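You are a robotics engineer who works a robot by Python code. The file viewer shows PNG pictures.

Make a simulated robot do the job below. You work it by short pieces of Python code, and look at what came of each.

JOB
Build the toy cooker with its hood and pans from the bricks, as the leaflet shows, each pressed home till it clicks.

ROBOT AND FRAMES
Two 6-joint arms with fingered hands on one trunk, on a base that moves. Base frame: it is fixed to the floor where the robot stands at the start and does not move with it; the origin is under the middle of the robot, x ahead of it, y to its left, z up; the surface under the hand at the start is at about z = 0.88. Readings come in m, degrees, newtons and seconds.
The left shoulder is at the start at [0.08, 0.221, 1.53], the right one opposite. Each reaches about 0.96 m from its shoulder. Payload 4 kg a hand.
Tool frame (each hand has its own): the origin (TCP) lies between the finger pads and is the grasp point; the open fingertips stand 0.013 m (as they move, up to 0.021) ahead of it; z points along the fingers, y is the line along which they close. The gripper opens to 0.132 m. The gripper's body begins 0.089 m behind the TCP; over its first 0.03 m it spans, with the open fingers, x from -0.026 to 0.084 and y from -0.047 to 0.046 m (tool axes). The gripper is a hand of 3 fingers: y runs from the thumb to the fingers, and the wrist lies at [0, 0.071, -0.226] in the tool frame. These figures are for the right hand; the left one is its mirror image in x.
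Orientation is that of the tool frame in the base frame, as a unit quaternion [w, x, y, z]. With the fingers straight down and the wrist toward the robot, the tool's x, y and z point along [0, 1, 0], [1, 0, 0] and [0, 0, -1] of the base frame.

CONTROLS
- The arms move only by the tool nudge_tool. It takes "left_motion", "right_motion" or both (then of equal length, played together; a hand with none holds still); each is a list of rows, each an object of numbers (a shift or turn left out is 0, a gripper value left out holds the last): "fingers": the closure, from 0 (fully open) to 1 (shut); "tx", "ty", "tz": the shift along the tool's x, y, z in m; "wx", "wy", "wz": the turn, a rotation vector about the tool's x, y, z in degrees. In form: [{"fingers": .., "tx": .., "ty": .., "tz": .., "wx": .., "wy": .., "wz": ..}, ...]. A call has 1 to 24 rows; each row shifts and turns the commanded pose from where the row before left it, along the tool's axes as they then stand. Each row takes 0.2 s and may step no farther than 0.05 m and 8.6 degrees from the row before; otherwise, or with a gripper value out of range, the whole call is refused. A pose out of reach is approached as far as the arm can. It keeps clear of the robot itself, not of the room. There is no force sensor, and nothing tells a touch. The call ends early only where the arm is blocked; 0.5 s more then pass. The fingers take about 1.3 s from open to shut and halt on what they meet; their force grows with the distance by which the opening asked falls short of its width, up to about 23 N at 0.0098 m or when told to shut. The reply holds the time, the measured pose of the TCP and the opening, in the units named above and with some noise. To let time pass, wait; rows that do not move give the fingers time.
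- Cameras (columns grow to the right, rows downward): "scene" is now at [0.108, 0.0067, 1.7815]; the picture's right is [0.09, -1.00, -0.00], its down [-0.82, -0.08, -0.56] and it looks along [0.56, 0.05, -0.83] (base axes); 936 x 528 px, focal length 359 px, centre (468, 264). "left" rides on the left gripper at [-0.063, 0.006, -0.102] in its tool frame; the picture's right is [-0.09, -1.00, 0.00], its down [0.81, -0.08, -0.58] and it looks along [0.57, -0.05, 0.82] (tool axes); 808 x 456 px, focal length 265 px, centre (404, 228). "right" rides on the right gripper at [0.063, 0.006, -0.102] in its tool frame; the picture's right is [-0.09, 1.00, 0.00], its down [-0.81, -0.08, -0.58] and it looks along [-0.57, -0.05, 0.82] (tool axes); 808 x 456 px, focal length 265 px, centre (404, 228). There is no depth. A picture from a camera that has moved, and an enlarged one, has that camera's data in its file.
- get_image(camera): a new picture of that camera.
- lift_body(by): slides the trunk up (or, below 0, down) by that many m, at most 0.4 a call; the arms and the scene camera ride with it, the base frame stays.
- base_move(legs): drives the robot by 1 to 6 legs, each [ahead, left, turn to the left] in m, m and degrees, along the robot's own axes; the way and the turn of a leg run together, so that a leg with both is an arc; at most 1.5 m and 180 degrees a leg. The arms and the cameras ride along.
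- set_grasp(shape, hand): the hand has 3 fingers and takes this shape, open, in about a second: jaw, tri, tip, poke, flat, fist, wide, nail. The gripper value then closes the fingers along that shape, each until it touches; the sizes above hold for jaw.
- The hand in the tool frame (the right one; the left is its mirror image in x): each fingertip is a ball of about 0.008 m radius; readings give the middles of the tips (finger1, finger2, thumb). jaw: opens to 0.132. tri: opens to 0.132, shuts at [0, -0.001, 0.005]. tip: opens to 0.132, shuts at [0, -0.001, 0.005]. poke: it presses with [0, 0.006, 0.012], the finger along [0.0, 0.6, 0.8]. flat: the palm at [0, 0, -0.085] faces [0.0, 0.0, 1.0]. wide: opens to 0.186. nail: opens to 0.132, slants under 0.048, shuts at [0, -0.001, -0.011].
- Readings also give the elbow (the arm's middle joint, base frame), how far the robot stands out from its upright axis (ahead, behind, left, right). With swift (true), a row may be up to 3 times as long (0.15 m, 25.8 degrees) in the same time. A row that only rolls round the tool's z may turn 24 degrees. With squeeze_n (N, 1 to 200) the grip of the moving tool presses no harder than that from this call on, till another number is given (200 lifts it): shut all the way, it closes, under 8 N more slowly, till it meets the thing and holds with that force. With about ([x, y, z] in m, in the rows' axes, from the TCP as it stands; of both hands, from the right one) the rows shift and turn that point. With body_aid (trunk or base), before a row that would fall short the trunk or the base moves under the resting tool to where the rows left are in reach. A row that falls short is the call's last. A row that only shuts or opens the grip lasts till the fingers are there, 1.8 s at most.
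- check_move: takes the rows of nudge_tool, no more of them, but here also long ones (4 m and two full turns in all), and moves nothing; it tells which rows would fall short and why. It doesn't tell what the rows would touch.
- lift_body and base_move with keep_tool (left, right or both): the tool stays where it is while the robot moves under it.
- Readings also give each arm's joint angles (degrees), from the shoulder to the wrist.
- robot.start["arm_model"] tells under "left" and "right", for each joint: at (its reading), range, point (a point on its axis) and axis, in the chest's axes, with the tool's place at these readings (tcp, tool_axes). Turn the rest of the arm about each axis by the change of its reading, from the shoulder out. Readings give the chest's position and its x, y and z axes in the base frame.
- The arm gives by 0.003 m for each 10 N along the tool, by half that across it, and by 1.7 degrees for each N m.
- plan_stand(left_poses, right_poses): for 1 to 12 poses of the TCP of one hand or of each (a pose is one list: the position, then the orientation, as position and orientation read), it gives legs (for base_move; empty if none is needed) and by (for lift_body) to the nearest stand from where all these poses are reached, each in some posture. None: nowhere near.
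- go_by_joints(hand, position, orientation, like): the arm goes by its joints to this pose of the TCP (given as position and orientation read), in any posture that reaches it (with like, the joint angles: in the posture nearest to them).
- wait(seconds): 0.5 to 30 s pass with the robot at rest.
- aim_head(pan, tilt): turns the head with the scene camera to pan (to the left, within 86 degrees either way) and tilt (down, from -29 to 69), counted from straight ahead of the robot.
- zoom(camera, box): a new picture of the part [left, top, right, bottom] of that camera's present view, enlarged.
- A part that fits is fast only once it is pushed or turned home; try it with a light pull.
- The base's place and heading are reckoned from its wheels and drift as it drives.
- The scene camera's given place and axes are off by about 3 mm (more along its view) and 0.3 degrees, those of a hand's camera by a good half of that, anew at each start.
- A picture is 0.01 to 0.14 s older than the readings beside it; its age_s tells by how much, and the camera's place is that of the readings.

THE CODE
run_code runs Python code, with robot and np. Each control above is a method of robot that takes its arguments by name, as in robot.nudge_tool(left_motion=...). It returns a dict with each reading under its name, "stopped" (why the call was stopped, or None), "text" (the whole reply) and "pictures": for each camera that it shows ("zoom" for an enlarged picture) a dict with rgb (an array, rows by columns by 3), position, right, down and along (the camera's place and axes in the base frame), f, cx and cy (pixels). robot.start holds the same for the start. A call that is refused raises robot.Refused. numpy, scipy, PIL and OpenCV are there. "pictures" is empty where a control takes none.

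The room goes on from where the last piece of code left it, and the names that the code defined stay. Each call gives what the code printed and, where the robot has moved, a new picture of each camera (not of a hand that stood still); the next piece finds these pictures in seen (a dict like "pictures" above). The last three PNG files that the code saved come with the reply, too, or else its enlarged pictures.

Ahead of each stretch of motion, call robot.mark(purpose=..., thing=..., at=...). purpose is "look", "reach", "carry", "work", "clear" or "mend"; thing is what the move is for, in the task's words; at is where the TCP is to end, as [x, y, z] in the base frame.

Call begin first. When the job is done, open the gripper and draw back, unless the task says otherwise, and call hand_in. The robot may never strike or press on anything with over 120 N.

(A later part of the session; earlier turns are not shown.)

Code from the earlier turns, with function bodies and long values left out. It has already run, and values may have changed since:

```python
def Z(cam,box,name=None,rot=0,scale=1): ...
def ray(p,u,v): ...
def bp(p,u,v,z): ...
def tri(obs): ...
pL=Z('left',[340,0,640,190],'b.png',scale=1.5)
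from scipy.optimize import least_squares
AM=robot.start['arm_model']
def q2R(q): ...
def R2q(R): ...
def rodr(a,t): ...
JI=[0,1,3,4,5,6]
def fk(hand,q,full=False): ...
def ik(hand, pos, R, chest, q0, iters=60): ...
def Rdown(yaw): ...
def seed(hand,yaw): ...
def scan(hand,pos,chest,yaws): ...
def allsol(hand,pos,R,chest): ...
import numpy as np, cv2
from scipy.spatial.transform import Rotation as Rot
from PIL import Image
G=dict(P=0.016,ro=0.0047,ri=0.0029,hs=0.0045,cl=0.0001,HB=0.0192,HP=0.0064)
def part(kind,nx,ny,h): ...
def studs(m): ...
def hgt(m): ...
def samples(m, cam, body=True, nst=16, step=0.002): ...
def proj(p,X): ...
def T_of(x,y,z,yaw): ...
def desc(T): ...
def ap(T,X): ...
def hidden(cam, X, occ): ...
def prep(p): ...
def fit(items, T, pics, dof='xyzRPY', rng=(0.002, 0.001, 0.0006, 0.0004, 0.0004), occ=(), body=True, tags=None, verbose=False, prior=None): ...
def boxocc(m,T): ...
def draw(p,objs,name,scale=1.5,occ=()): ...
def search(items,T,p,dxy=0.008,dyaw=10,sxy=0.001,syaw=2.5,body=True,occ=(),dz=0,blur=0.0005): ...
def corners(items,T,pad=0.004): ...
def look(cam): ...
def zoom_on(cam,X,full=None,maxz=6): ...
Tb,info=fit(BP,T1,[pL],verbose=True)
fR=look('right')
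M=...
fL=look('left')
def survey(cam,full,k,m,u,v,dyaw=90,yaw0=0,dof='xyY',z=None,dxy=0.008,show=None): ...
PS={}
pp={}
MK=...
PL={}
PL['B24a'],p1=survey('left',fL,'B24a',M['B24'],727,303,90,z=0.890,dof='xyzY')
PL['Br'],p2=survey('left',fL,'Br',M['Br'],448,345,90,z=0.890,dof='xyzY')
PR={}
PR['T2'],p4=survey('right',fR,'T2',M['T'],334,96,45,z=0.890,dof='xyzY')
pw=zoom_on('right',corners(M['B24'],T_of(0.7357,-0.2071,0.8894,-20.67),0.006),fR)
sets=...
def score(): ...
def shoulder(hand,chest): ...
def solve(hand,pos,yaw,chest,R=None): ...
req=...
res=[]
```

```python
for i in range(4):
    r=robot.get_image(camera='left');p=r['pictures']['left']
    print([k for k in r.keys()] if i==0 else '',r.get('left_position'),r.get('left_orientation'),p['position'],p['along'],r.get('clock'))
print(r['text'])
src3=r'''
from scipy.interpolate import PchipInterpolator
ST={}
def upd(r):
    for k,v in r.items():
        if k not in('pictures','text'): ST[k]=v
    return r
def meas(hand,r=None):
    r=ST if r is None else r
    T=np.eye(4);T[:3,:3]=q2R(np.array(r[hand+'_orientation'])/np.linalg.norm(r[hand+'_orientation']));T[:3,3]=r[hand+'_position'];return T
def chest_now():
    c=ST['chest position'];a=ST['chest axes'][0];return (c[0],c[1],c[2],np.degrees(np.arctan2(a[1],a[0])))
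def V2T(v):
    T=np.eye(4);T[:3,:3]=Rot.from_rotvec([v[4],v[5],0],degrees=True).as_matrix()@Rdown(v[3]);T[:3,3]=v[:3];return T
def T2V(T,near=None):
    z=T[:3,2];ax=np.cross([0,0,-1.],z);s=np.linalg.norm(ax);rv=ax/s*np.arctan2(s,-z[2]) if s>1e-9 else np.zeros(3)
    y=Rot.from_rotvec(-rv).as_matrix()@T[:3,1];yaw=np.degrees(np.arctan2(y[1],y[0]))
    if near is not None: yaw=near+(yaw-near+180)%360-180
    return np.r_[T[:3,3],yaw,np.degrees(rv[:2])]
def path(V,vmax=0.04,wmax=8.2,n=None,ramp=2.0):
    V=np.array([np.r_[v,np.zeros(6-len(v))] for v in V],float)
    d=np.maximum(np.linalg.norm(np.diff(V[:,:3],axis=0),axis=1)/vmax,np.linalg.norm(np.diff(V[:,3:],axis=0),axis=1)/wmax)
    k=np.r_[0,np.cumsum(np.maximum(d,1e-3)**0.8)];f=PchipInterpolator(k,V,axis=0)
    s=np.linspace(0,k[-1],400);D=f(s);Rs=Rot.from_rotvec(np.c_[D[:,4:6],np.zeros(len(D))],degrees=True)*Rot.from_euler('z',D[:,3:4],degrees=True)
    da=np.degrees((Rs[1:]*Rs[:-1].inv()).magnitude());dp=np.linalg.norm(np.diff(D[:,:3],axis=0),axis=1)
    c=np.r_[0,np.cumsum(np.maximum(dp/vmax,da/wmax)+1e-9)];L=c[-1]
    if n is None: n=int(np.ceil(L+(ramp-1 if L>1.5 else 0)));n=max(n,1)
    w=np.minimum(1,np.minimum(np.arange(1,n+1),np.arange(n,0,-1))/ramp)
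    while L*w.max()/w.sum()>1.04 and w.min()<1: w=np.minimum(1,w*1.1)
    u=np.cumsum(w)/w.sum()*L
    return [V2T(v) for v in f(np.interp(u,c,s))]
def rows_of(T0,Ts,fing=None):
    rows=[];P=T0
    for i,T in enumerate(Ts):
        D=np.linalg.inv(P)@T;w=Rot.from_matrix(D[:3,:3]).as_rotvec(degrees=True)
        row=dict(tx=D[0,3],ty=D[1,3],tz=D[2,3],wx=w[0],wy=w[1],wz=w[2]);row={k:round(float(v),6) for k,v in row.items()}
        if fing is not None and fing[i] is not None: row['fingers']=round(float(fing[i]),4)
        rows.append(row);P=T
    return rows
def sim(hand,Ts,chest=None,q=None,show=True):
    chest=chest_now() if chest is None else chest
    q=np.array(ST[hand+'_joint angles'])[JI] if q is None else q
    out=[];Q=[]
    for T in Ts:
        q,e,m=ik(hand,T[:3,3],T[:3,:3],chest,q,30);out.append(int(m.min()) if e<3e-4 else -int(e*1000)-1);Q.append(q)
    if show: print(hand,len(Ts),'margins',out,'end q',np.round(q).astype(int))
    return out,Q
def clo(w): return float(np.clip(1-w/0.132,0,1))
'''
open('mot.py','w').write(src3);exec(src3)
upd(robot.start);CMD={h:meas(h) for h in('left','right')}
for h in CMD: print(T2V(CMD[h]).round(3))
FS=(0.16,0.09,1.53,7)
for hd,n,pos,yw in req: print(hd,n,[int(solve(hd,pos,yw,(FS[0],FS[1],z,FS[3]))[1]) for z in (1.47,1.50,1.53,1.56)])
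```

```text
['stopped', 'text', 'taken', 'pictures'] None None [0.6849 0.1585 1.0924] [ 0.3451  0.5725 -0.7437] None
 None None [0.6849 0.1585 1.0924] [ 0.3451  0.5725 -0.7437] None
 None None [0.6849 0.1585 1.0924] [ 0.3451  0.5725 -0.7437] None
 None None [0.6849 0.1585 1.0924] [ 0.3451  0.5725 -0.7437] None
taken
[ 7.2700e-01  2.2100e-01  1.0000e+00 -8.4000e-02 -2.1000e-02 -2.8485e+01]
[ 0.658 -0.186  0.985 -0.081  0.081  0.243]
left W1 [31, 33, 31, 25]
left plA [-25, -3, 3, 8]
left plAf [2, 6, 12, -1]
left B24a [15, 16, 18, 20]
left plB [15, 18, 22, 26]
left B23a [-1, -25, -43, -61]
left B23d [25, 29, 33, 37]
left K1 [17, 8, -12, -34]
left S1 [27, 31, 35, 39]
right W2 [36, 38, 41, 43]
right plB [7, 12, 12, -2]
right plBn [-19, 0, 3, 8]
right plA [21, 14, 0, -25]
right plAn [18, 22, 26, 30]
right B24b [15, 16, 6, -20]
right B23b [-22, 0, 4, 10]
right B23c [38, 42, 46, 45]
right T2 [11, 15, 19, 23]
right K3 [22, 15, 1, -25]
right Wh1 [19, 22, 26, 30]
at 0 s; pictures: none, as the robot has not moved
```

```python
def pre(v,st0=(-0.0043,-0.0022,0),st1=(0.15,0.088,7)):
    d=rodr([0,0,1],np.radians(st0[2]-st1[2]))@np.array([v[0]-st1[0],v[1]-st1[1],0])
    return [d[0]+st0[0],d[1]+st0[1],v[2],v[3]+st0[2]-st1[2]]
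vl=pre([0.758,0.083,1.03,-172.2]);vr=pre([0.613,-0.277,1.03,118.5]);print(vl,vr)
TL=path([T2V(CMD['left']),[0.68,0.12,1.03,-85,0,-12],vl],n=24,wmax=8.3,ramp=1.6)
TR=path([T2V(CMD['right']),[0.63,-0.25,1.01,45,0,-10],vr],n=24)
sim('left',TL);sim('right',TR)
fl=list(np.linspace(0,clo(0.042),24));
rl=rows_of(CMD['left'],TL,fl);rr=rows_of(CMD['right'],TR,fl)
print(max(np.linalg.norm([r['wx'],r['wy'],r['wz']]) for r in rl))
print(robot.check_move(left_motion=rl,right_motion=rr)['text'])
```

```text
[np.float64(0.5985587134808981), np.float64(-0.08125929154853626), 1.03, -179.2] [np.float64(0.4107665578670532), np.float64(-0.4209048513456658), 1.03, 111.5]
left 24 margins [10, 8, 7, 6, 6, 6, 6, 7, 8, 10, 12, 15, 17, 20, 22, 25, 28, 31, 33, 36, 38, 38, 31, 28] end q [ -34   26   78  -23  -71 -144]
right 24 margins [3, -15, -28, -35, -37, -37, -33, -28, -21, -13, -4, 1, 3, 5, 7, 10, 13, 16, 19, 22, 25, 27, 29, 28] end q [  24   -5  119  -27  -84 -139]
7.806282022788377
right hand would fall short: row 2, 3, 4, 5, 6, 7, 8, 9, 10, 11, 12, 13, 14, 15, 16, 17, 18, 19, 20, 21, 22, 23, 24 (row 2: joint 5 at its end (1 is at the shoulder); short by 0.005 m and 4.0 degrees; another posture of the arm reaches the last pose; with body_aid the robot looks for a place from which the rows are in reach)
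left fingertips at the last pose, as now bent (base frame): [[0.524, -0.071, 1.025], [0.524, -0.095, 1.025], [0.673, -0.081, 1.027]]
right fingertips at the last pose, as now bent (base frame): [[0.367, -0.357, 1.026], [0.39, -0.348, 1.026], [0.433, -0.491, 1.028]]
at 0 s; pictures: scene
```

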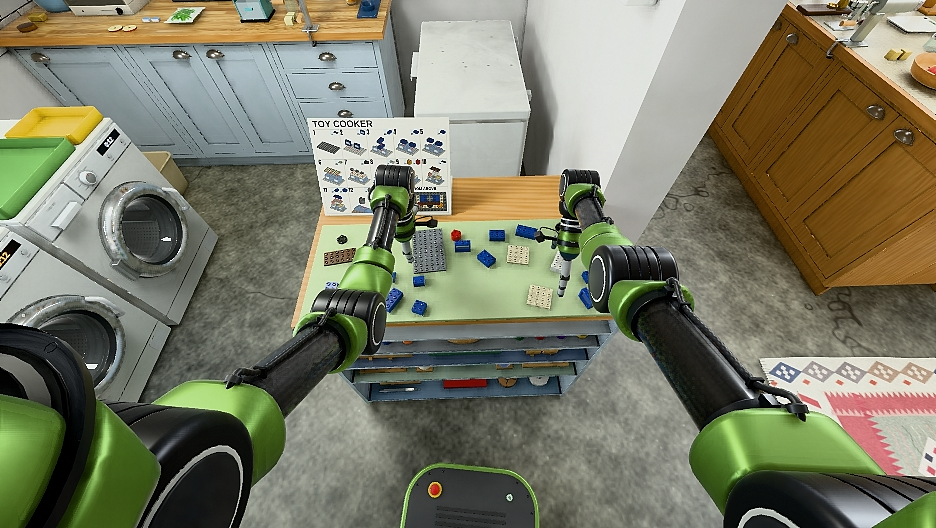

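```python
TR=path([T2V(CMD['right']),[0.66,-0.20,1.0,10,0,-14],[0.61,-0.28,1.025,50,0,-22],vr],n=24)
m,_=sim('right',TR)
rr=rows_of(CMD['right'],TR,fl)
ck=robot.check_move(left_motion=rl,right_motion=rr)['text'];print(ck)
def show(r,keys=None):
    print('t',r.get('clock'),'stopped',r.get('stopped'))
    for h in ('left','right'):
        if h+'_position' in r: print(' ',h,T2V(meas(h,r)).round(4),'cmd',T2V(CMD[h]).round(4),'w',r[h+'_grip_width'],'q',r[h+'_joint angles'])
if 'fall short' not in ck:
    robot.mark(purpose='reach',thing='the two window bricks',at=[0.758,0.083,1.03])
    r=upd(robot.nudge_tool(left_motion=rl,right_motion=rr));CMD['left']=TL[-1];CMD['right']=TR[-1]
    show(r);print(r['text'])
```

```text
right 24 margins [-5, -26, -29, -28, -26, -24, -19, -12, -4, 1, 3, 6, 9, 11, 14, 17, 19, 22, 24, 26, 28, 29, 28, 28] end q [  24   -5  119  -27  -84 -139]
right hand would fall short: row 2, 3, 4, 5, 6, 7, 8, 9, 10, 11, 12, 13, 14, 15, 16, 17, 18, 19, 20, 21, 22, 23, 24 (row 2: joint 5 at its end (1 is at the shoulder); short by 0.006 m and 5.0 degrees; another posture of the arm reaches the last pose; with body_aid the robot looks for a place from which the rows are in reach)
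left fingertips at the last pose, as now bent (base frame): [[0.524, -0.071, 1.025], [0.524, -0.095, 1.025], [0.673, -0.081, 1.027]]
right fingertips at the last pose, as now bent (base frame): [[0.368, -0.357, 1.026], [0.39, -0.348, 1.026], [0.434, -0.491, 1.028]]
at 0 s; pictures: scene
```

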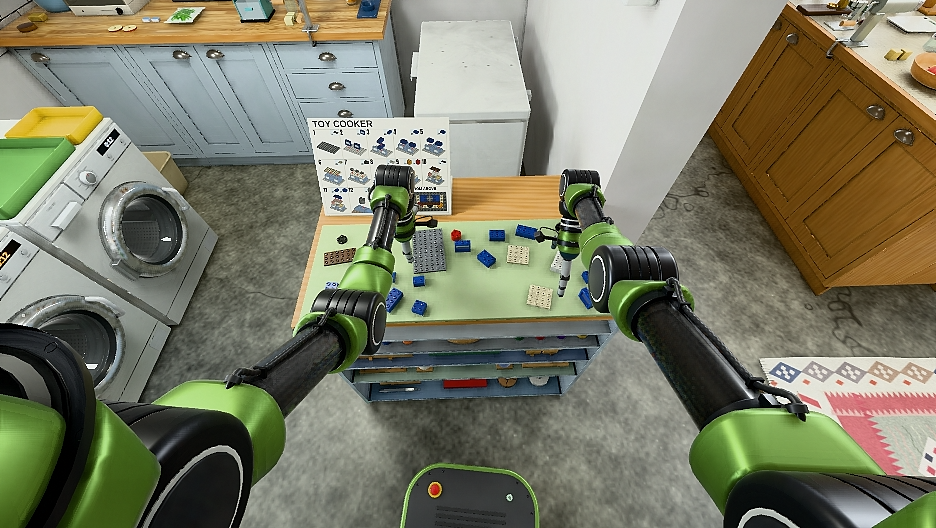

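```python
src4=r'''
def fkw(hand,q,chest):
    t,R=fk(hand,q);Rc=rodr([0,0,1],np.radians(chest[3]));T=np.eye(4)
    U,_,Vt=np.linalg.svd(Rc@R);T[:3,:3]=U@Vt;T[:3,3]=Rc@t+np.array(chest[:3]);return T
def jway(hand,vend,k=3,chest=None,v0=None,q0=None):
    chest=chest_now() if chest is None else chest
    qa=np.array(ST[hand+'_joint angles'])[JI] if q0 is None else q0
    qb,m=solve(hand,vend[:3],vend[3],chest)
    out=[];near=T2V(CMD[hand])[3] if v0 is None else v0[3]
    for f in np.linspace(0,1,41)[1:]:
        v=T2V(fkw(hand,qa+(qb-qa)*f,chest),near);near=v[3];out.append(v)
    return [out[int(40*(i+1)/(k+1))-1] for i in range(k)]
'''
open('mot2.py','w').write(src4);exec(src4)
w=jway('right',vr,4);print(np.round(w,3))
TR=path([T2V(CMD['right'])]+w+[vr],n=24)
m,_=sim('right',TR)
rr=rows_of(CMD['right'],TR,fl)
ck=robot.check_move(left_motion=rl,right_motion=rr)['text'];print(ck)
if 'fall short' not in ck and min(T[2,3] for T in TR)>0.975:
    robot.mark(purpose='reach',thing='the two window bricks',at=[0.758,0.083,1.03])
    r=upd(robot.nudge_tool(left_motion=rl,right_motion=rr));CMD['left']=TL[-1];CMD['right']=TR[-1]
    show(r);print(r['text'])
```

```text
[[  0.671  -0.221   0.964  19.923  12.005 -11.577]
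 [  0.649  -0.262   0.959  43.661  20.225 -15.722]
 [  0.592  -0.31    0.966  68.859  21.835 -13.306]
 [  0.51   -0.364   0.987  92.246  14.863  -7.244]]
right 24 margins [-2, -37, -849, -759, -735, -712, -612, -49, -42, -34, -24, -16, -10, -5, 0, 1, 2, 4, 5, 6, 7, 9, 10, 11] end q [ 24  -5 119 153  84  41]
every row is in reach
left fingertips at the last pose, as now bent (base frame): [[0.524, -0.071, 1.025], [0.524, -0.095, 1.025], [0.673, -0.081, 1.027]]
right fingertips at the last pose, as now bent (base frame): [[0.367, -0.357, 1.026], [0.39, -0.348, 1.026], [0.433, -0.491, 1.028]]
at 0 s; pictures: scene
```

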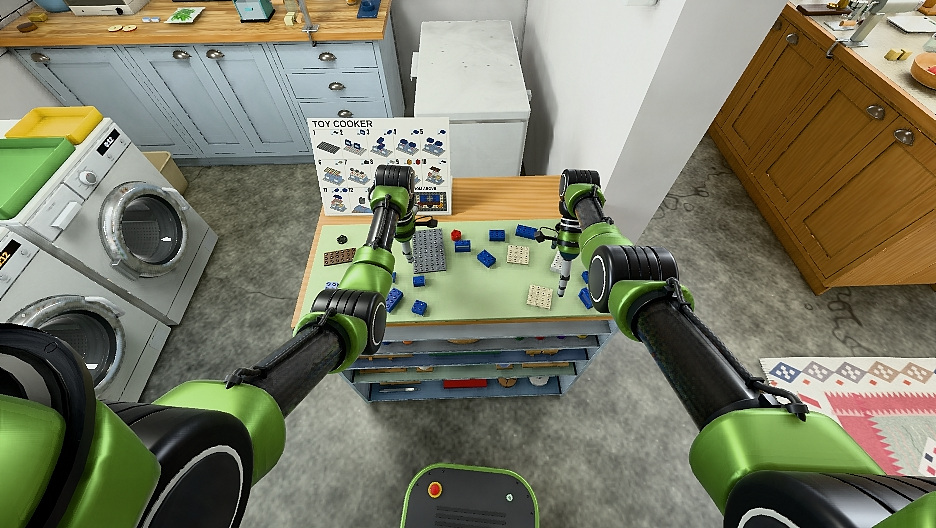

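```python
src4=r'''
def fkw(hand,q,chest):
    t,R=fk(hand,q);Rc=rodr([0,0,1],np.radians(chest[3]));T=np.eye(4)
    U,_,Vt=np.linalg.svd(Rc@R);T[:3,:3]=U@Vt;T[:3,3]=Rc@t+np.array(chest[:3]);return T
def jway(hand,v0,vend,k=5,zmin=1.0,chest=None,marg=4,xmax=0.83):
    chest=chest_now() if chest is None else chest
    v0=np.r_[v0,np.zeros(6-len(v0))];vend=np.r_[vend,np.zeros(6-len(vend))]
    qa,_=solve(hand,v0[:3],v0[3],chest,V2T(v0)[:3,:3]);qb,_=solve(hand,vend[:3],vend[3],chest,V2T(vend)[:3,:3])
    rg=np.array([AM[hand]['range'][j] for j in JI]).astype(float);rg[2,0]=12
    Q0=np.array([qa+(qb-qa)*(i+1)/(k+1) for i in range(k)])
    def Vs(x):
        out=[];near=v0[3]
        for q in x.reshape(k,6):
            v=T2V(fkw(hand,q,chest),near);near=v[3];out.append(v)
        return np.array(out)
    W=np.array([1/0.04]*3+[1/8.]+[1/8.]*2)
    def res(x):
        Q=x.reshape(k,6);V=Vs(x);A=np.vstack([v0,V,vend])*W
        return np.r_[np.diff(A,axis=0).ravel(),1.5*np.diff(A,2,axis=0).ravel(),2*np.maximum(0,marg-(Q-rg[:,0])).ravel(),2*np.maximum(0,marg-(rg[:,1]-Q)).ravel(),600*np.maximum(0,zmin-V[:,2]),600*np.maximum(0,V[:,0]-xmax),0.02*V[:,4:].ravel()]
    s=least_squares(res,Q0.ravel(),x_scale=10,max_nfev=40)
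    return list(Vs(s.x))
'''
open('mot2.py','w').write(src4);exec(src4)
for h in AM: AM[h]['range'][5]=[-116.0,116.0]
w=jway('right',T2V(CMD['right']),vr,6,zmin=0.995);print(np.round(w,3))
TR=path([T2V(CMD['right'])]+w+[vr],n=24)
m,_=sim('right',TR)
rr=rows_of(CMD['right'],TR,fl)
ck=robot.check_move(left_motion=rl,right_motion=rr)['text'];print(ck)
if 'fall short' not in ck and min(T[2,3] for T in TR)>0.98:
    robot.mark(purpose='reach',thing='the two window bricks',at=[0.758,0.083,1.03])
    r=upd(robot.nudge_tool(left_motion=rl,right_motion=rr));CMD['left']=TL[-1];CMD['right']=TR[-1]
    show(r);print(r['text'])
```

```text
[[ 0.66  -0.23   0.995 17.929  0.823  0.612]
 [ 0.659 -0.273  0.995 35.542  1.381  1.605]
 [ 0.635 -0.31   0.995 52.393  1.62   1.419]
 [ 0.59  -0.341  1.001 67.897  1.496  1.052]
 [ 0.534 -0.369  1.009 82.711  1.131  0.671]
 [ 0.473 -0.395  1.019 97.179  0.607  0.322]]
right 24 margins [-4, -3, -2, 7, 3, 0, -23, -811, -671, -619, -559, -465, -498, -432, -424, -366, -335, -309, -285, -262, -239, -217, -193, -181] end q [ 24  -1 117 -27 -86 172]
right hand would fall short: row 3 (row 3: joint 5 at its end (1 is at the shoulder); short by 0.007 m and 2.0 degrees; another posture of the arm reaches the last pose; with body_aid the robot looks for a place from which the rows are in reach)
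left fingertips at the last pose, as now bent (base frame): [[0.524, -0.071, 1.025], [0.524, -0.095, 1.025], [0.673, -0.081, 1.027]]
right fingertips at the last pose, as now bent (base frame): [[0.368, -0.357, 1.026], [0.39, -0.348, 1.026], [0.434, -0.491, 1.028]]
at 0 s; pictures: scene
```

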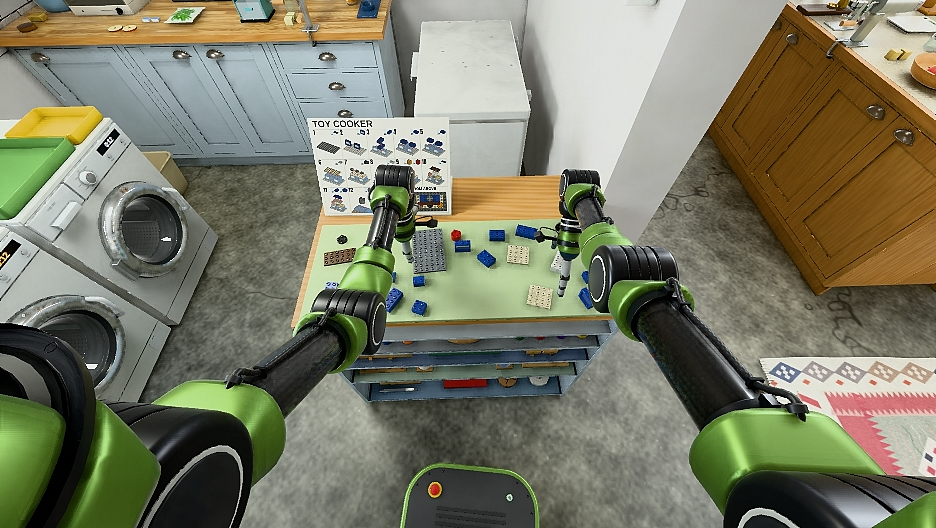

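```python
for h in AM: AM[h]['range'][5]=[-115.0,115.0]
def ik(hand,pos,R,chest,q0,iters=60):
    Rc=rodr([0,0,1],np.radians(chest[3]))
    pt=Rc.T@(np.array(pos)-np.array(chest[:3]));Rt=Rc.T@R
    q=np.array(q0,float);rg=np.array([AM[hand]['range'][j] for j in JI])
    for i in range(iters):
        T,RR,P=fk(hand,q,True)
        e=np.r_[pt-T,0.2*Rot.from_matrix(Rt@RR.T).as_rotvec()]
        if np.linalg.norm(e)<2e-5: break
        J=np.array([np.r_[np.cross(a,T-p),0.2*a] for p,a in P]).T
        dq=np.degrees(np.linalg.solve(J.T@J+2e-4*np.eye(6),J.T@e))
        dq*=min(1,15/np.abs(dq).max())
        q=q+dq;q[2]=max(q[2],4)
    return q,np.linalg.norm(e),np.minimum(q-rg[:,0],rg[:,1]-q)
TR=path([T2V(CMD['right']),[0.671,-0.205,0.989,7],[0.672,-0.24,0.993,21],[0.662,-0.277,0.995,36]]+w[2:]+[vr],n=24)
m,_=sim('right',TR)
rr=rows_of(CMD['right'],TR,fl)
ck=robot.check_move(left_motion=rl,right_motion=rr)['text'];print(ck)
if 'fall short' not in ck and min(T[2,3] for T in TR)>0.98:
    robot.mark(purpose='reach',thing='the two window bricks',at=[0.758,0.083,1.03])
    r=upd(robot.nudge_tool(left_motion=rl,right_motion=rr));CMD['left']=TL[-1];CMD['right']=TR[-1]
    show(r);print(r['text'])
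```

```text
right 24 margins [-6, -11, -9, -7, -5, -2, -27, -1639, -647, -278, -275, -271, -267, -263, -260, -256, -252, -249, -245, -242, -238, -235, -232, -230] end q [  24  355  119 -207 -276   41]
right hand would fall short: row 2, 5, 6, 7, 8, 9, 10, 11, 12, 13, 14, 15, 16, 17, 18, 19, 20, 21, 22, 23, 24 (row 2: joint 5 at its end (1 is at the shoulder); short by 0.016 m and 5.0 degrees; another posture of the arm reaches the last pose; with body_aid the robot looks for a place from which the rows are in reach)
left fingertips at the last pose, as now bent (base frame): [[0.524, -0.071, 1.025], [0.524, -0.095, 1.025], [0.673, -0.081, 1.027]]
right fingertips at the last pose, as now bent (base frame): [[0.368, -0.357, 1.026], [0.39, -0.348, 1.026], [0.434, -0.491, 1.027]]
at 0 s; pictures: scene
```

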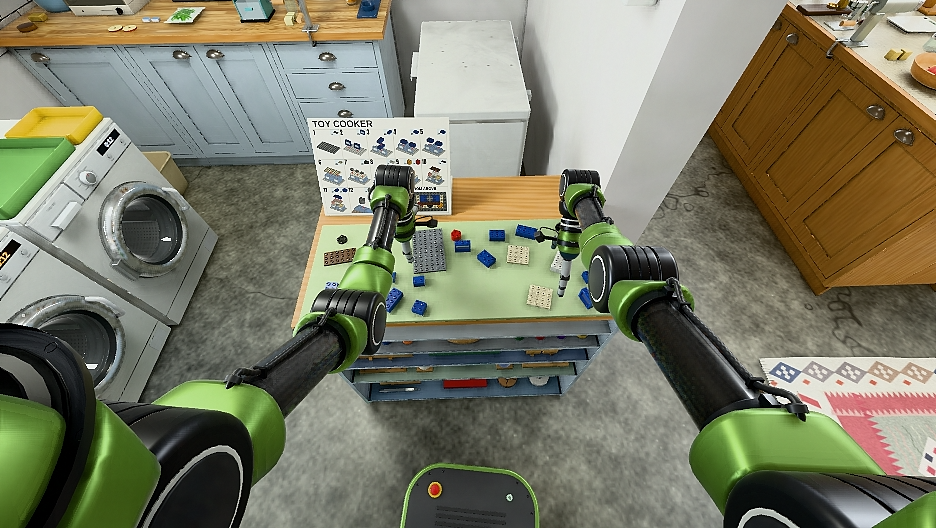

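```python
src5=r'''
def ik(hand,pos,R,chest,q0,iters=60):
    Rc=rodr([0,0,1],np.radians(chest[3]))
    pt=Rc.T@(np.array(pos)-np.array(chest[:3]));Rt=Rc.T@R
    q=np.array(q0,float);rg=np.array([AM[hand]['range'][j] for j in JI])
    def ev(q):
        T,RR,P=fk(hand,q,True);return np.r_[pt-T,0.2*Rot.from_matrix(Rt@RR.T).as_rotvec()],T,P
    e,T,P=ev(q);lam=1e-5
    for i in range(iters):
        if np.linalg.norm(e)<2e-5: break
        J=np.array([np.r_[np.cross(a,T-p),0.2*a] for p,a in P]).T
        dq=np.degrees(np.linalg.solve(J.T@J+lam*np.eye(6),J.T@e));dq*=min(1,20/np.abs(dq).max())
        q2=q+dq;q2[2]=max(q2[2],4);e2,T2,P2=ev(q2)
        if np.linalg.norm(e2)<np.linalg.norm(e): q,e,T,P=q2,e2,T2,P2;lam=max(lam/5,1e-7)
        else: lam*=10
    return q,np.linalg.norm(e),np.minimum(q-rg[:,0],rg[:,1]-q)
def jway(hand,v0,vend,k=5,zmin=1.0,chest=None,marg=4,xmax=0.83,qa=None,dense=4):
    chest=chest_now() if chest is None else chest
    v0=np.r_[v0,np.zeros(6-len(v0))];vend=np.r_[vend,np.zeros(6-len(vend))]
    if qa is None: qa,_=solve(hand,v0[:3],v0[3],chest,V2T(v0)[:3,:3])
    qb,_=solve(hand,vend[:3],vend[3],chest,V2T(vend)[:3,:3])
    rg=np.array([AM[hand]['range'][j] for j in JI]).astype(float);rg[2,0]=22
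    Q0=np.array([qa+(qb-qa)*(i+1)/(k+1) for i in range(k)])
    def Vs(x):
        out=[];near=v0[3]
        for q in x.reshape(-1,6):
            v=T2V(fkw(hand,q,chest),near);near=v[3];out.append(v)
        return np.array(out)
    W=np.array([1/0.04]*3+[1/8.]+[1/8.]*2)
    def res(x):
        Q=x.reshape(k,6);V=Vs(x);A=np.vstack([v0,V,vend])*W
        return np.r_[np.diff(A,axis=0).ravel(),1.5*np.diff(A,2,axis=0).ravel(),0.03*np.diff(np.vstack([qa,Q,qb]),2,axis=0).ravel(),2*np.maximum(0,marg-(Q-rg[:,0])).ravel(),2*np.maximum(0,marg-(rg[:,1]-Q)).ravel(),600*np.maximum(0,zmin-V[:,2]),600*np.maximum(0,V[:,0]-xmax),0.02*V[:,4:].ravel()]
    s=least_squares(res,Q0.ravel(),x_scale=10,max_nfev=40)
    f=PchipInterpolator(np.arange(k+2),np.vstack([qa,s.x.reshape(k,6),qb]),axis=0)
    u=np.linspace(0,k+1,(k+1)*dense+1);V=Vs(f(u))
    V=V+np.outer(1-u/u[-1],v0-V[0])+np.outer(u/u[-1],vend-V[-1])
    return list(V[1:-1])
'''
open('mot3.py','w').write(src5);exec(src5)
q0=np.array(ST['right_joint angles'])[JI]
w=jway('right',T2V(CMD['right']),vr,6,zmin=0.99,qa=q0);print(np.round(w[::2],3))
TR=path([T2V(CMD['right'])]+w+[vr],n=24)
m,_=sim('right',TR)
rr=rows_of(CMD['right'],TR,fl)
ck=robot.check_move(left_motion=rl,right_motion=rr)['text'];print(ck)
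if 'fall short' not in ck and min(T[2,3] for T in TR)>0.98:
    robot.mark(purpose='reach',thing='the two window bricks',at=[0.758,0.083,1.03])
    r=upd(robot.nudge_tool(left_motion=rl,right_motion=rr));CMD['left']=TL[-1];CMD['right']=TR[-1]
    show(r);print(r['text'])
```

```text
[[  0.666  -0.197   0.984   4.491   0.402  -1.657]
 [  0.678  -0.218   0.984  13.923   1.142  -4.206]
 [  0.681  -0.238   0.986  23.014   1.69   -4.349]
 [  0.679  -0.257   0.986  31.593   1.893  -5.225]
 [  0.67   -0.276   0.987  39.884   2.033  -5.501]
 [  0.653  -0.293   0.99   47.915   1.933  -5.405]
 [  0.63   -0.309   0.993  55.417   1.932  -4.71 ]
 [  0.606  -0.325   0.997  63.155   1.581  -4.347]
 [  0.579  -0.339   1.001  70.748   1.836  -3.733]
 [  0.55   -0.355   1.006  78.262   1.551  -3.18 ]
 [  0.52   -0.37    1.012  85.653   1.029  -2.388]
 [  0.49   -0.385   1.017  93.093   0.913  -1.815]
 [  0.458  -0.4     1.022 100.459   0.436  -0.903]
 [  0.426  -0.414   1.027 107.838   0.192  -0.197]]
right 24 margins [-3, -3, -2, -2, 10, -1, -5, -10, -17, -25, -36, -47, -58, -71, -83, -97, -111, -125, -139, -153, -166, -180, -193, -200] end q [  18   55    4  -42  -83 -115]
every row is in reach
left fingertips at the last pose, as now bent (base frame): [[0.524, -0.071, 1.025], [0.524, -0.095, 1.025], [0.673, -0.081, 1.027]]
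right fingertips at the last pose, as now bent (base frame): [[0.367, -0.357, 1.026], [0.39, -0.348, 1.026], [0.433, -0.491, 1.027]]
t 6.2 stopped None
  left [ 5.994000e-01 -8.300000e-02  1.031100e+00 -1.791092e+02  8.290000e-02
 -2.423000e-01] cmd [ 5.986e-01 -8.130e-02  1.030e+00 -1.792e+02  0.000e+00  0.000e+00] w 0.0415 q [-34.3, 25.8, 0.0, 78.7, -23.3, -71.3, -143.9]
  right [  0.4048  -0.4236   1.0314 111.5632  -0.2038  -0.1555] cmd [  0.4108  -0.4209   1.03   111.5      0.       0.    ] w 0.0418 q [24.4, -6.2, 0.0, 120.3, -26.8, -83.4, -140.2]
clock: 6.2
left_position: [0.5994, -0.083, 1.0311]
left_orientation: [-0.002, 0.713, -0.702, 0.001]
left_grip_width: 0.0415
left_shape: jaw
left_fingertips: [[-0.0126, 0.0296, 0.0049], [0.0113, 0.0293, 0.005], [-0.0001, -0.0308, 0.0045]]
left_joint angles: [-34.3, 25.8, 0.0, 78.7, -23.3, -71.3, -143.9]
left_elbow: [0.2431, 0.1116, 1.2108]
right_position: [0.4048, -0.4236, 1.0314]
right_orientation: [0.001, -0.187, 0.982, -0.002]
right_grip_width: 0.0418
right_shape: jaw
right_fingertips: [[0.0119, 0.0287, 0.005], [-0.0119, 0.0297, 0.005], [0.0001, -0.0304, 0.0036]]
right_joint angles: [24.4, -6.2, 0.0, 120.3, -26.8, -83.4, -140.2]
right_elbow: [0.0761, -0.2197, 1.1523]
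left joints allow a turn about the tool's z of: [20.0, -100.0]
right joints allow a turn about the tool's z of: [50.0, -30.0]
trunk travel left (down, up): [-0.783, 0.057]
robot x, y, heading: [-0.0043, -0.0022, 0.0]
stands out: [0.668, 0.29, 0.319, 0.491]
chest position: [0.0035, -0.0009, 1.5299]
chest axes: [[1.0, 0.0, -0.0021], [0.0, 1.0, 0.001], [0.0021, -0.001, 1.0]]
head pan, tilt: [5.2, 55.7]
at 6 s; pictures: scene, right, left
```

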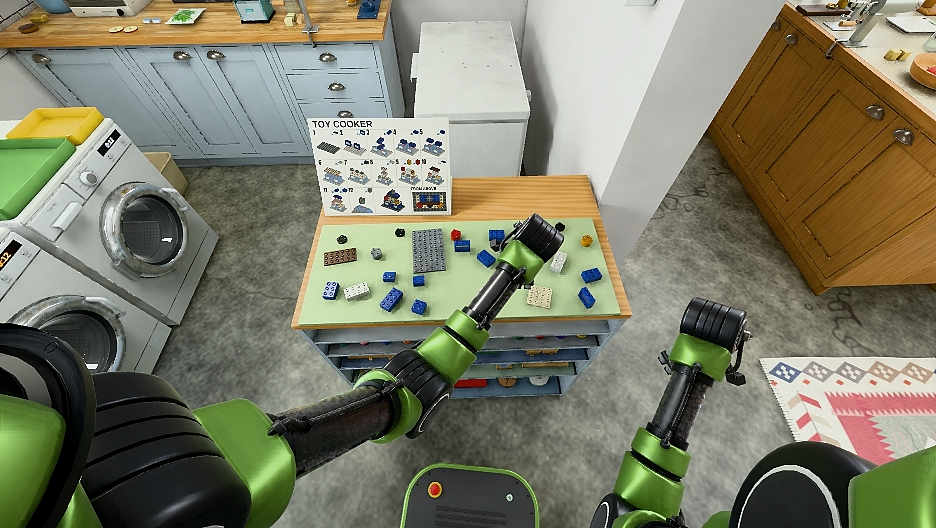

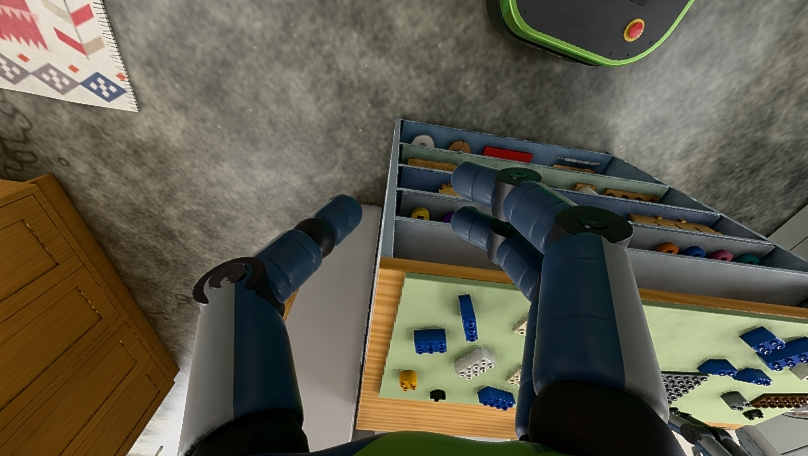

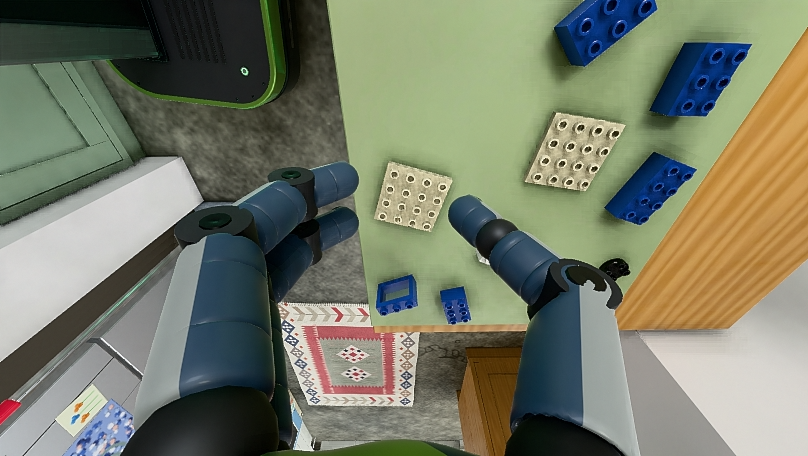

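```python
for h in CMD: CMD[h]=meas(h)
fS=look('scene')
for k,u,v,dy in [('B23d',330,290,90),('Wh2',357,290,90),('B24a',391,298,90),('S2',390,275,180),('G',376,252,45),('K1',400,232,45),('Br',340,256,90),('Y',587,238,45),('K3',560,226,45),('B23c',591,273,90),('W2',587,296,90)]:
    PS[k],pp[k]=survey('scene',fS,k,M[MK[k]],u,v,dy)
p=Z('scene',[305,222,460,320])
draw(p,[(M[MK[k]],T) for k,T in PS.items()],'a.png',1.7)
p=Z('scene',[362,158,450,214],'b.png',scale=1.8)
p=Z('scene',[520,215,630,320]);draw(p,[(M[MK[k]],T) for k,T in PS.items()],'c.png',1.5)
```

```text
B23d xyz 0.5748 0.4367 0.8915 yaw 0.69 pitch 0.00 roll 0.00 {'n': 333, 'inl': 0.5225225225225225, 'rms': 0.08113198961291829} 0.72
Wh2 xyz 0.5786 0.3630 0.8915 yaw -61.33 pitch 0.00 roll 0.00 {'n': 416, 'inl': 0.5576923076923077, 'rms': 0.06600246985794483} 0.51
B24a xyz 0.5624 0.2605 0.8915 yaw -25.48 pitch 0.00 roll 0.00 {'n': 421, 'inl': 0.6175771971496437, 'rms': 0.07498089270914907} 0.67
S2 xyz 0.6388 0.2836 0.8915 yaw 4.06 pitch 0.00 roll 0.00 {'n': 193, 'inl': 0.46113989637305697, 'rms': 0.09334626889379286} 0.7
G xyz 0.7117 0.3386 0.8915 yaw 2.61 pitch 0.00 roll 0.00 {'n': 204, 'inl': 0.5441176470588235, 'rms': 0.07611068234715784} 0.63
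K1 xyz 0.8041 0.2860 0.8915 yaw -2.86 pitch 0.00 roll 0.00 {'n': 192, 'inl': 0.4791666666666667, 'rms': 0.08065440494333771} 0.67
Br xyz 0.6964 0.4480 0.8915 yaw -72.79 pitch 0.00 roll 0.00 {'n': 781, 'inl': 0.528809218950064, 'rms': 0.08243864386492795} 0.7
Y xyz 0.8184 -0.2971 0.8915 yaw 34.41 pitch 0.00 roll 0.00 {'n': 203, 'inl': 0.5517241379310345, 'rms': 0.06935223431052467} 0.73
K3 xyz 0.8732 -0.2191 0.8915 yaw -38.01 pitch 0.00 roll 0.00 {'n': 191, 'inl': 0.46596858638743455, 'rms': 0.08726939851197937} 0.61
B23c xyz 0.6929 -0.2997 0.8915 yaw -67.42 pitch 0.00 roll 0.00 {'n': 333, 'inl': 0.6276276276276276, 'rms': 0.07957162287092316} 0.69
W2 xyz 0.6117 -0.2757 0.8915 yaw 27.72 pitch 0.00 roll 0.00 {'n': 243, 'inl': 0.5349794238683128, 'rms': 0.09360933181464597} 0.68
at 6 s; pictures: a.png, b.png, c.png
```

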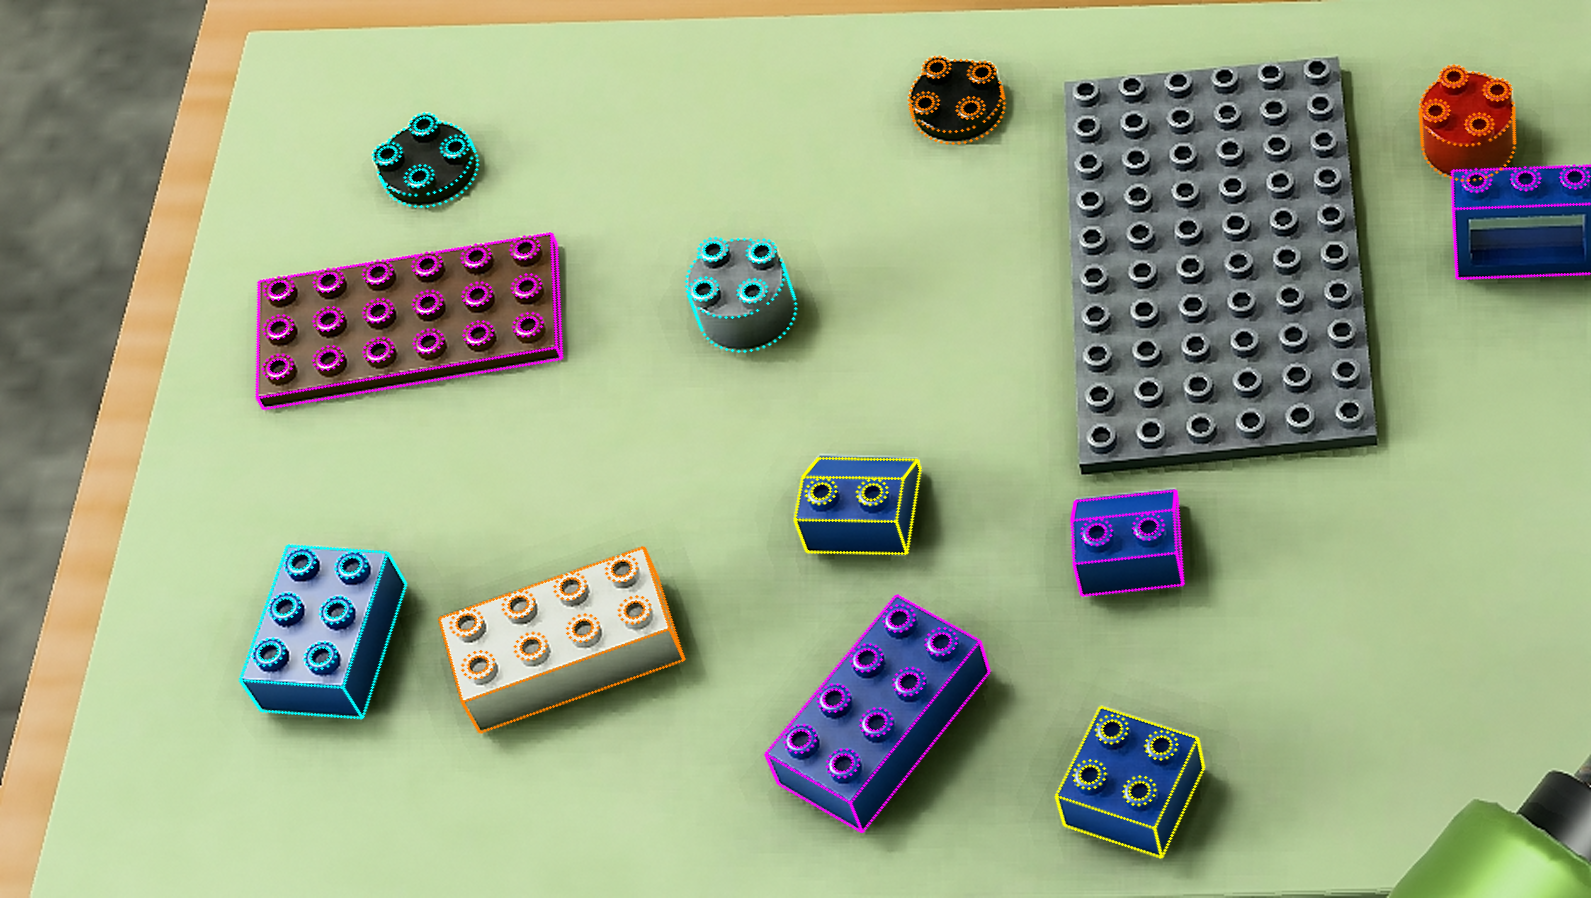

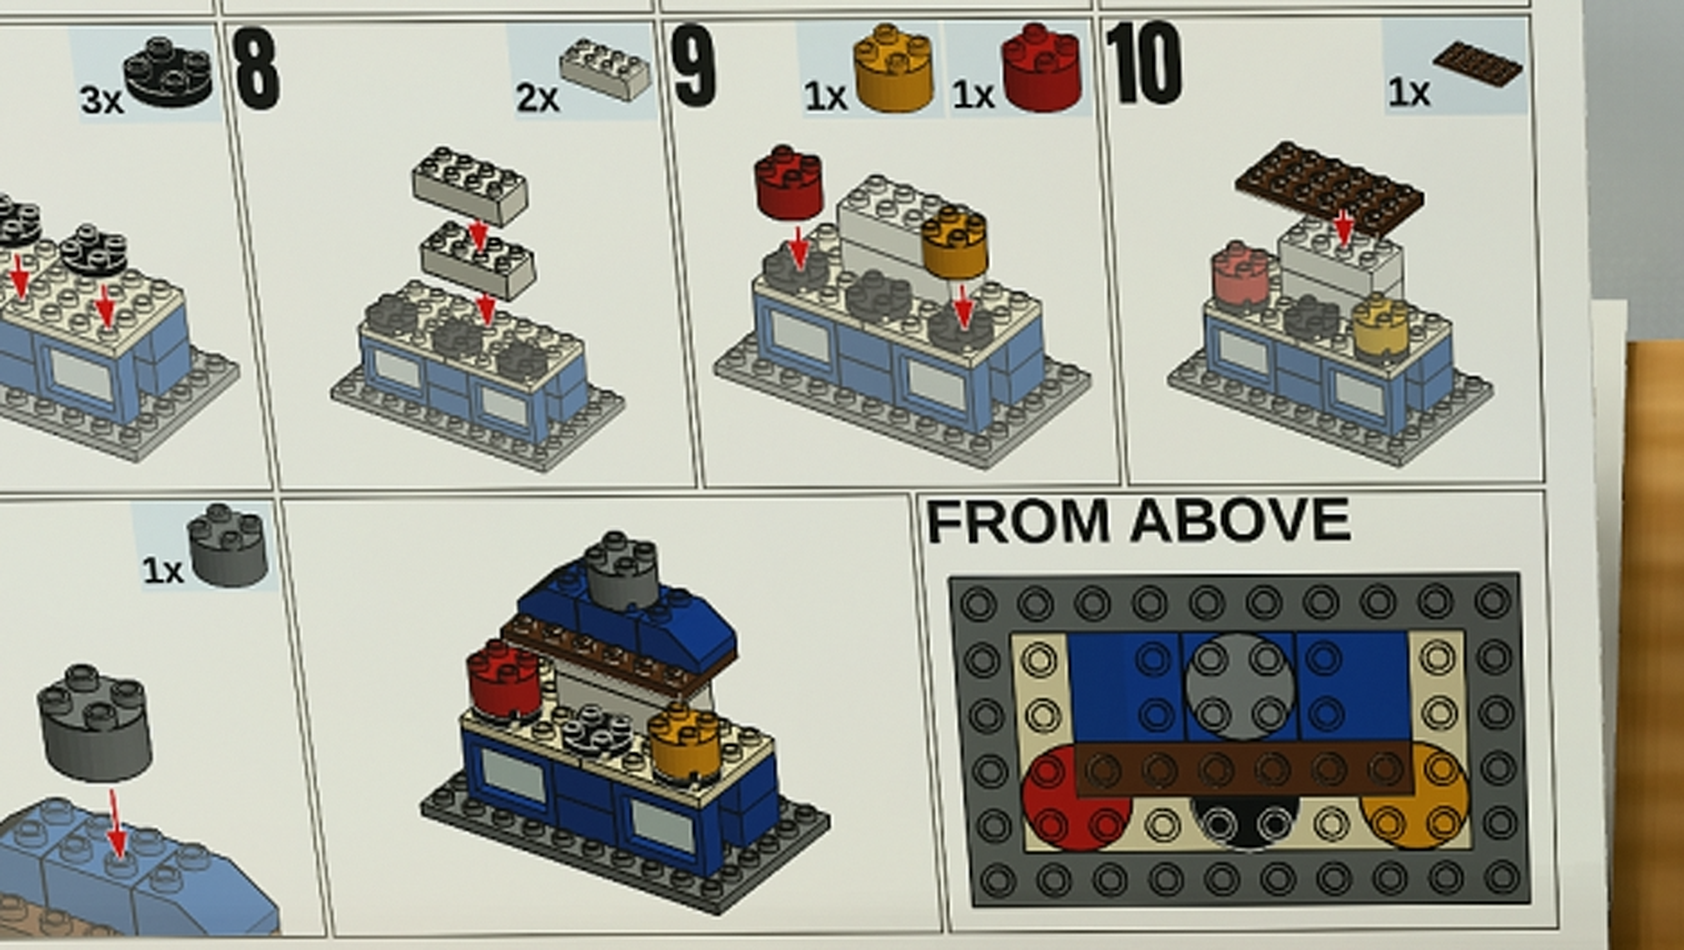

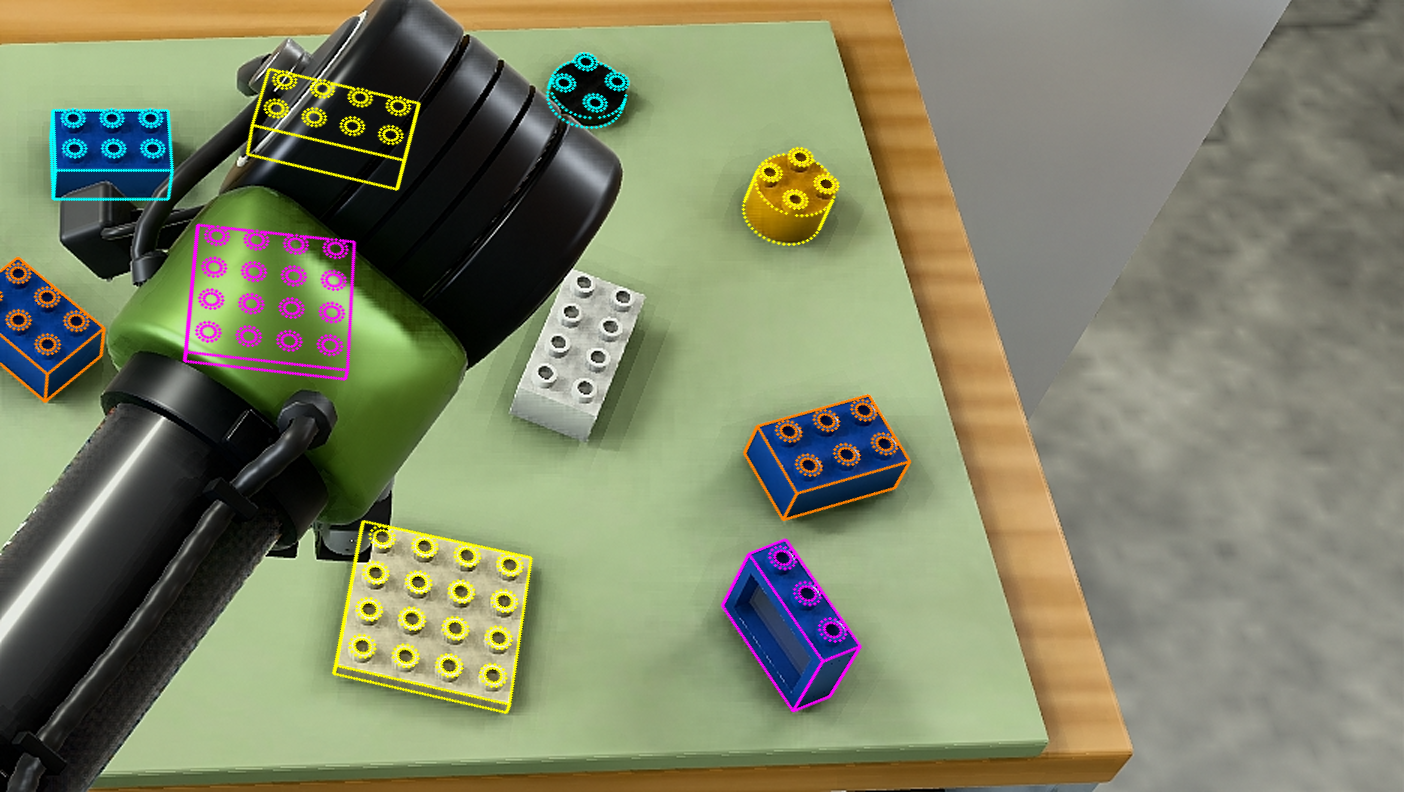

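```python
PS['Wh1']=T_of(0.7335,-0.2065,0.8915,-20.67)
def rect_tool(hand,x,name,p=None):
    p=look(hand) if p is None else p;T=meas(hand)
    ys=np.arange(-0.09,0.09,0.000125);zs=np.arange(-0.085,0.02,0.000125)
    Y,Zz=np.meshgrid(ys,zs);X=ap(T,np.c_[np.full(Y.size,x),Y.ravel(),Zz.ravel()])
    U=(proj(p,X)-0.5).astype(np.float32).reshape(*Y.shape,2)
    im=cv2.remap(p['rgb'],U[...,0],U[...,1],cv2.INTER_CUBIC)
    im=(255*(im/255.)**0.7).astype(np.uint8)
    for y in np.arange(-0.09,0.091,0.01):
        u=int((y+0.09)/0.000125);cv2.line(im,(u,0),(u,im.shape[0]),(255,255,0),1);cv2.putText(im,'%d'%round(y*1000),(u+2,14),0,0.45,(255,255,255),1)
    for z in np.arange(-0.08,0.021,0.01):
        v=int((z+0.085)/0.000125);cv2.line(im,(0,v),(im.shape[1],v),(255,255,0),1);cv2.putText(im,'%d'%round(z*1000),(2,v-2),0,0.45,(255,255,255),1)
    for t in ST[hand+'_fingertips']:
        if abs(t[0]-x)<0.005: cv2.circle(im,(int((t[1]+0.09)/0.000125),int((t[2]+0.085)/0.000125)),64,(255,0,0),1)
    Image.fromarray(im).save(name)
rect_tool('left',-0.012,'a.png');rect_tool('left',0,'b.png')
fR=look('right');p=zoom_on('right',ap(meas('left'),[[0,y,z] for y in(-0.09,0.09) for z in (-0.15,0.03)]),fR);Image.fromarray(p['rgb']).save('c.png')
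```

```text
at 6 s; pictures: a.png, b.png, c.png
```

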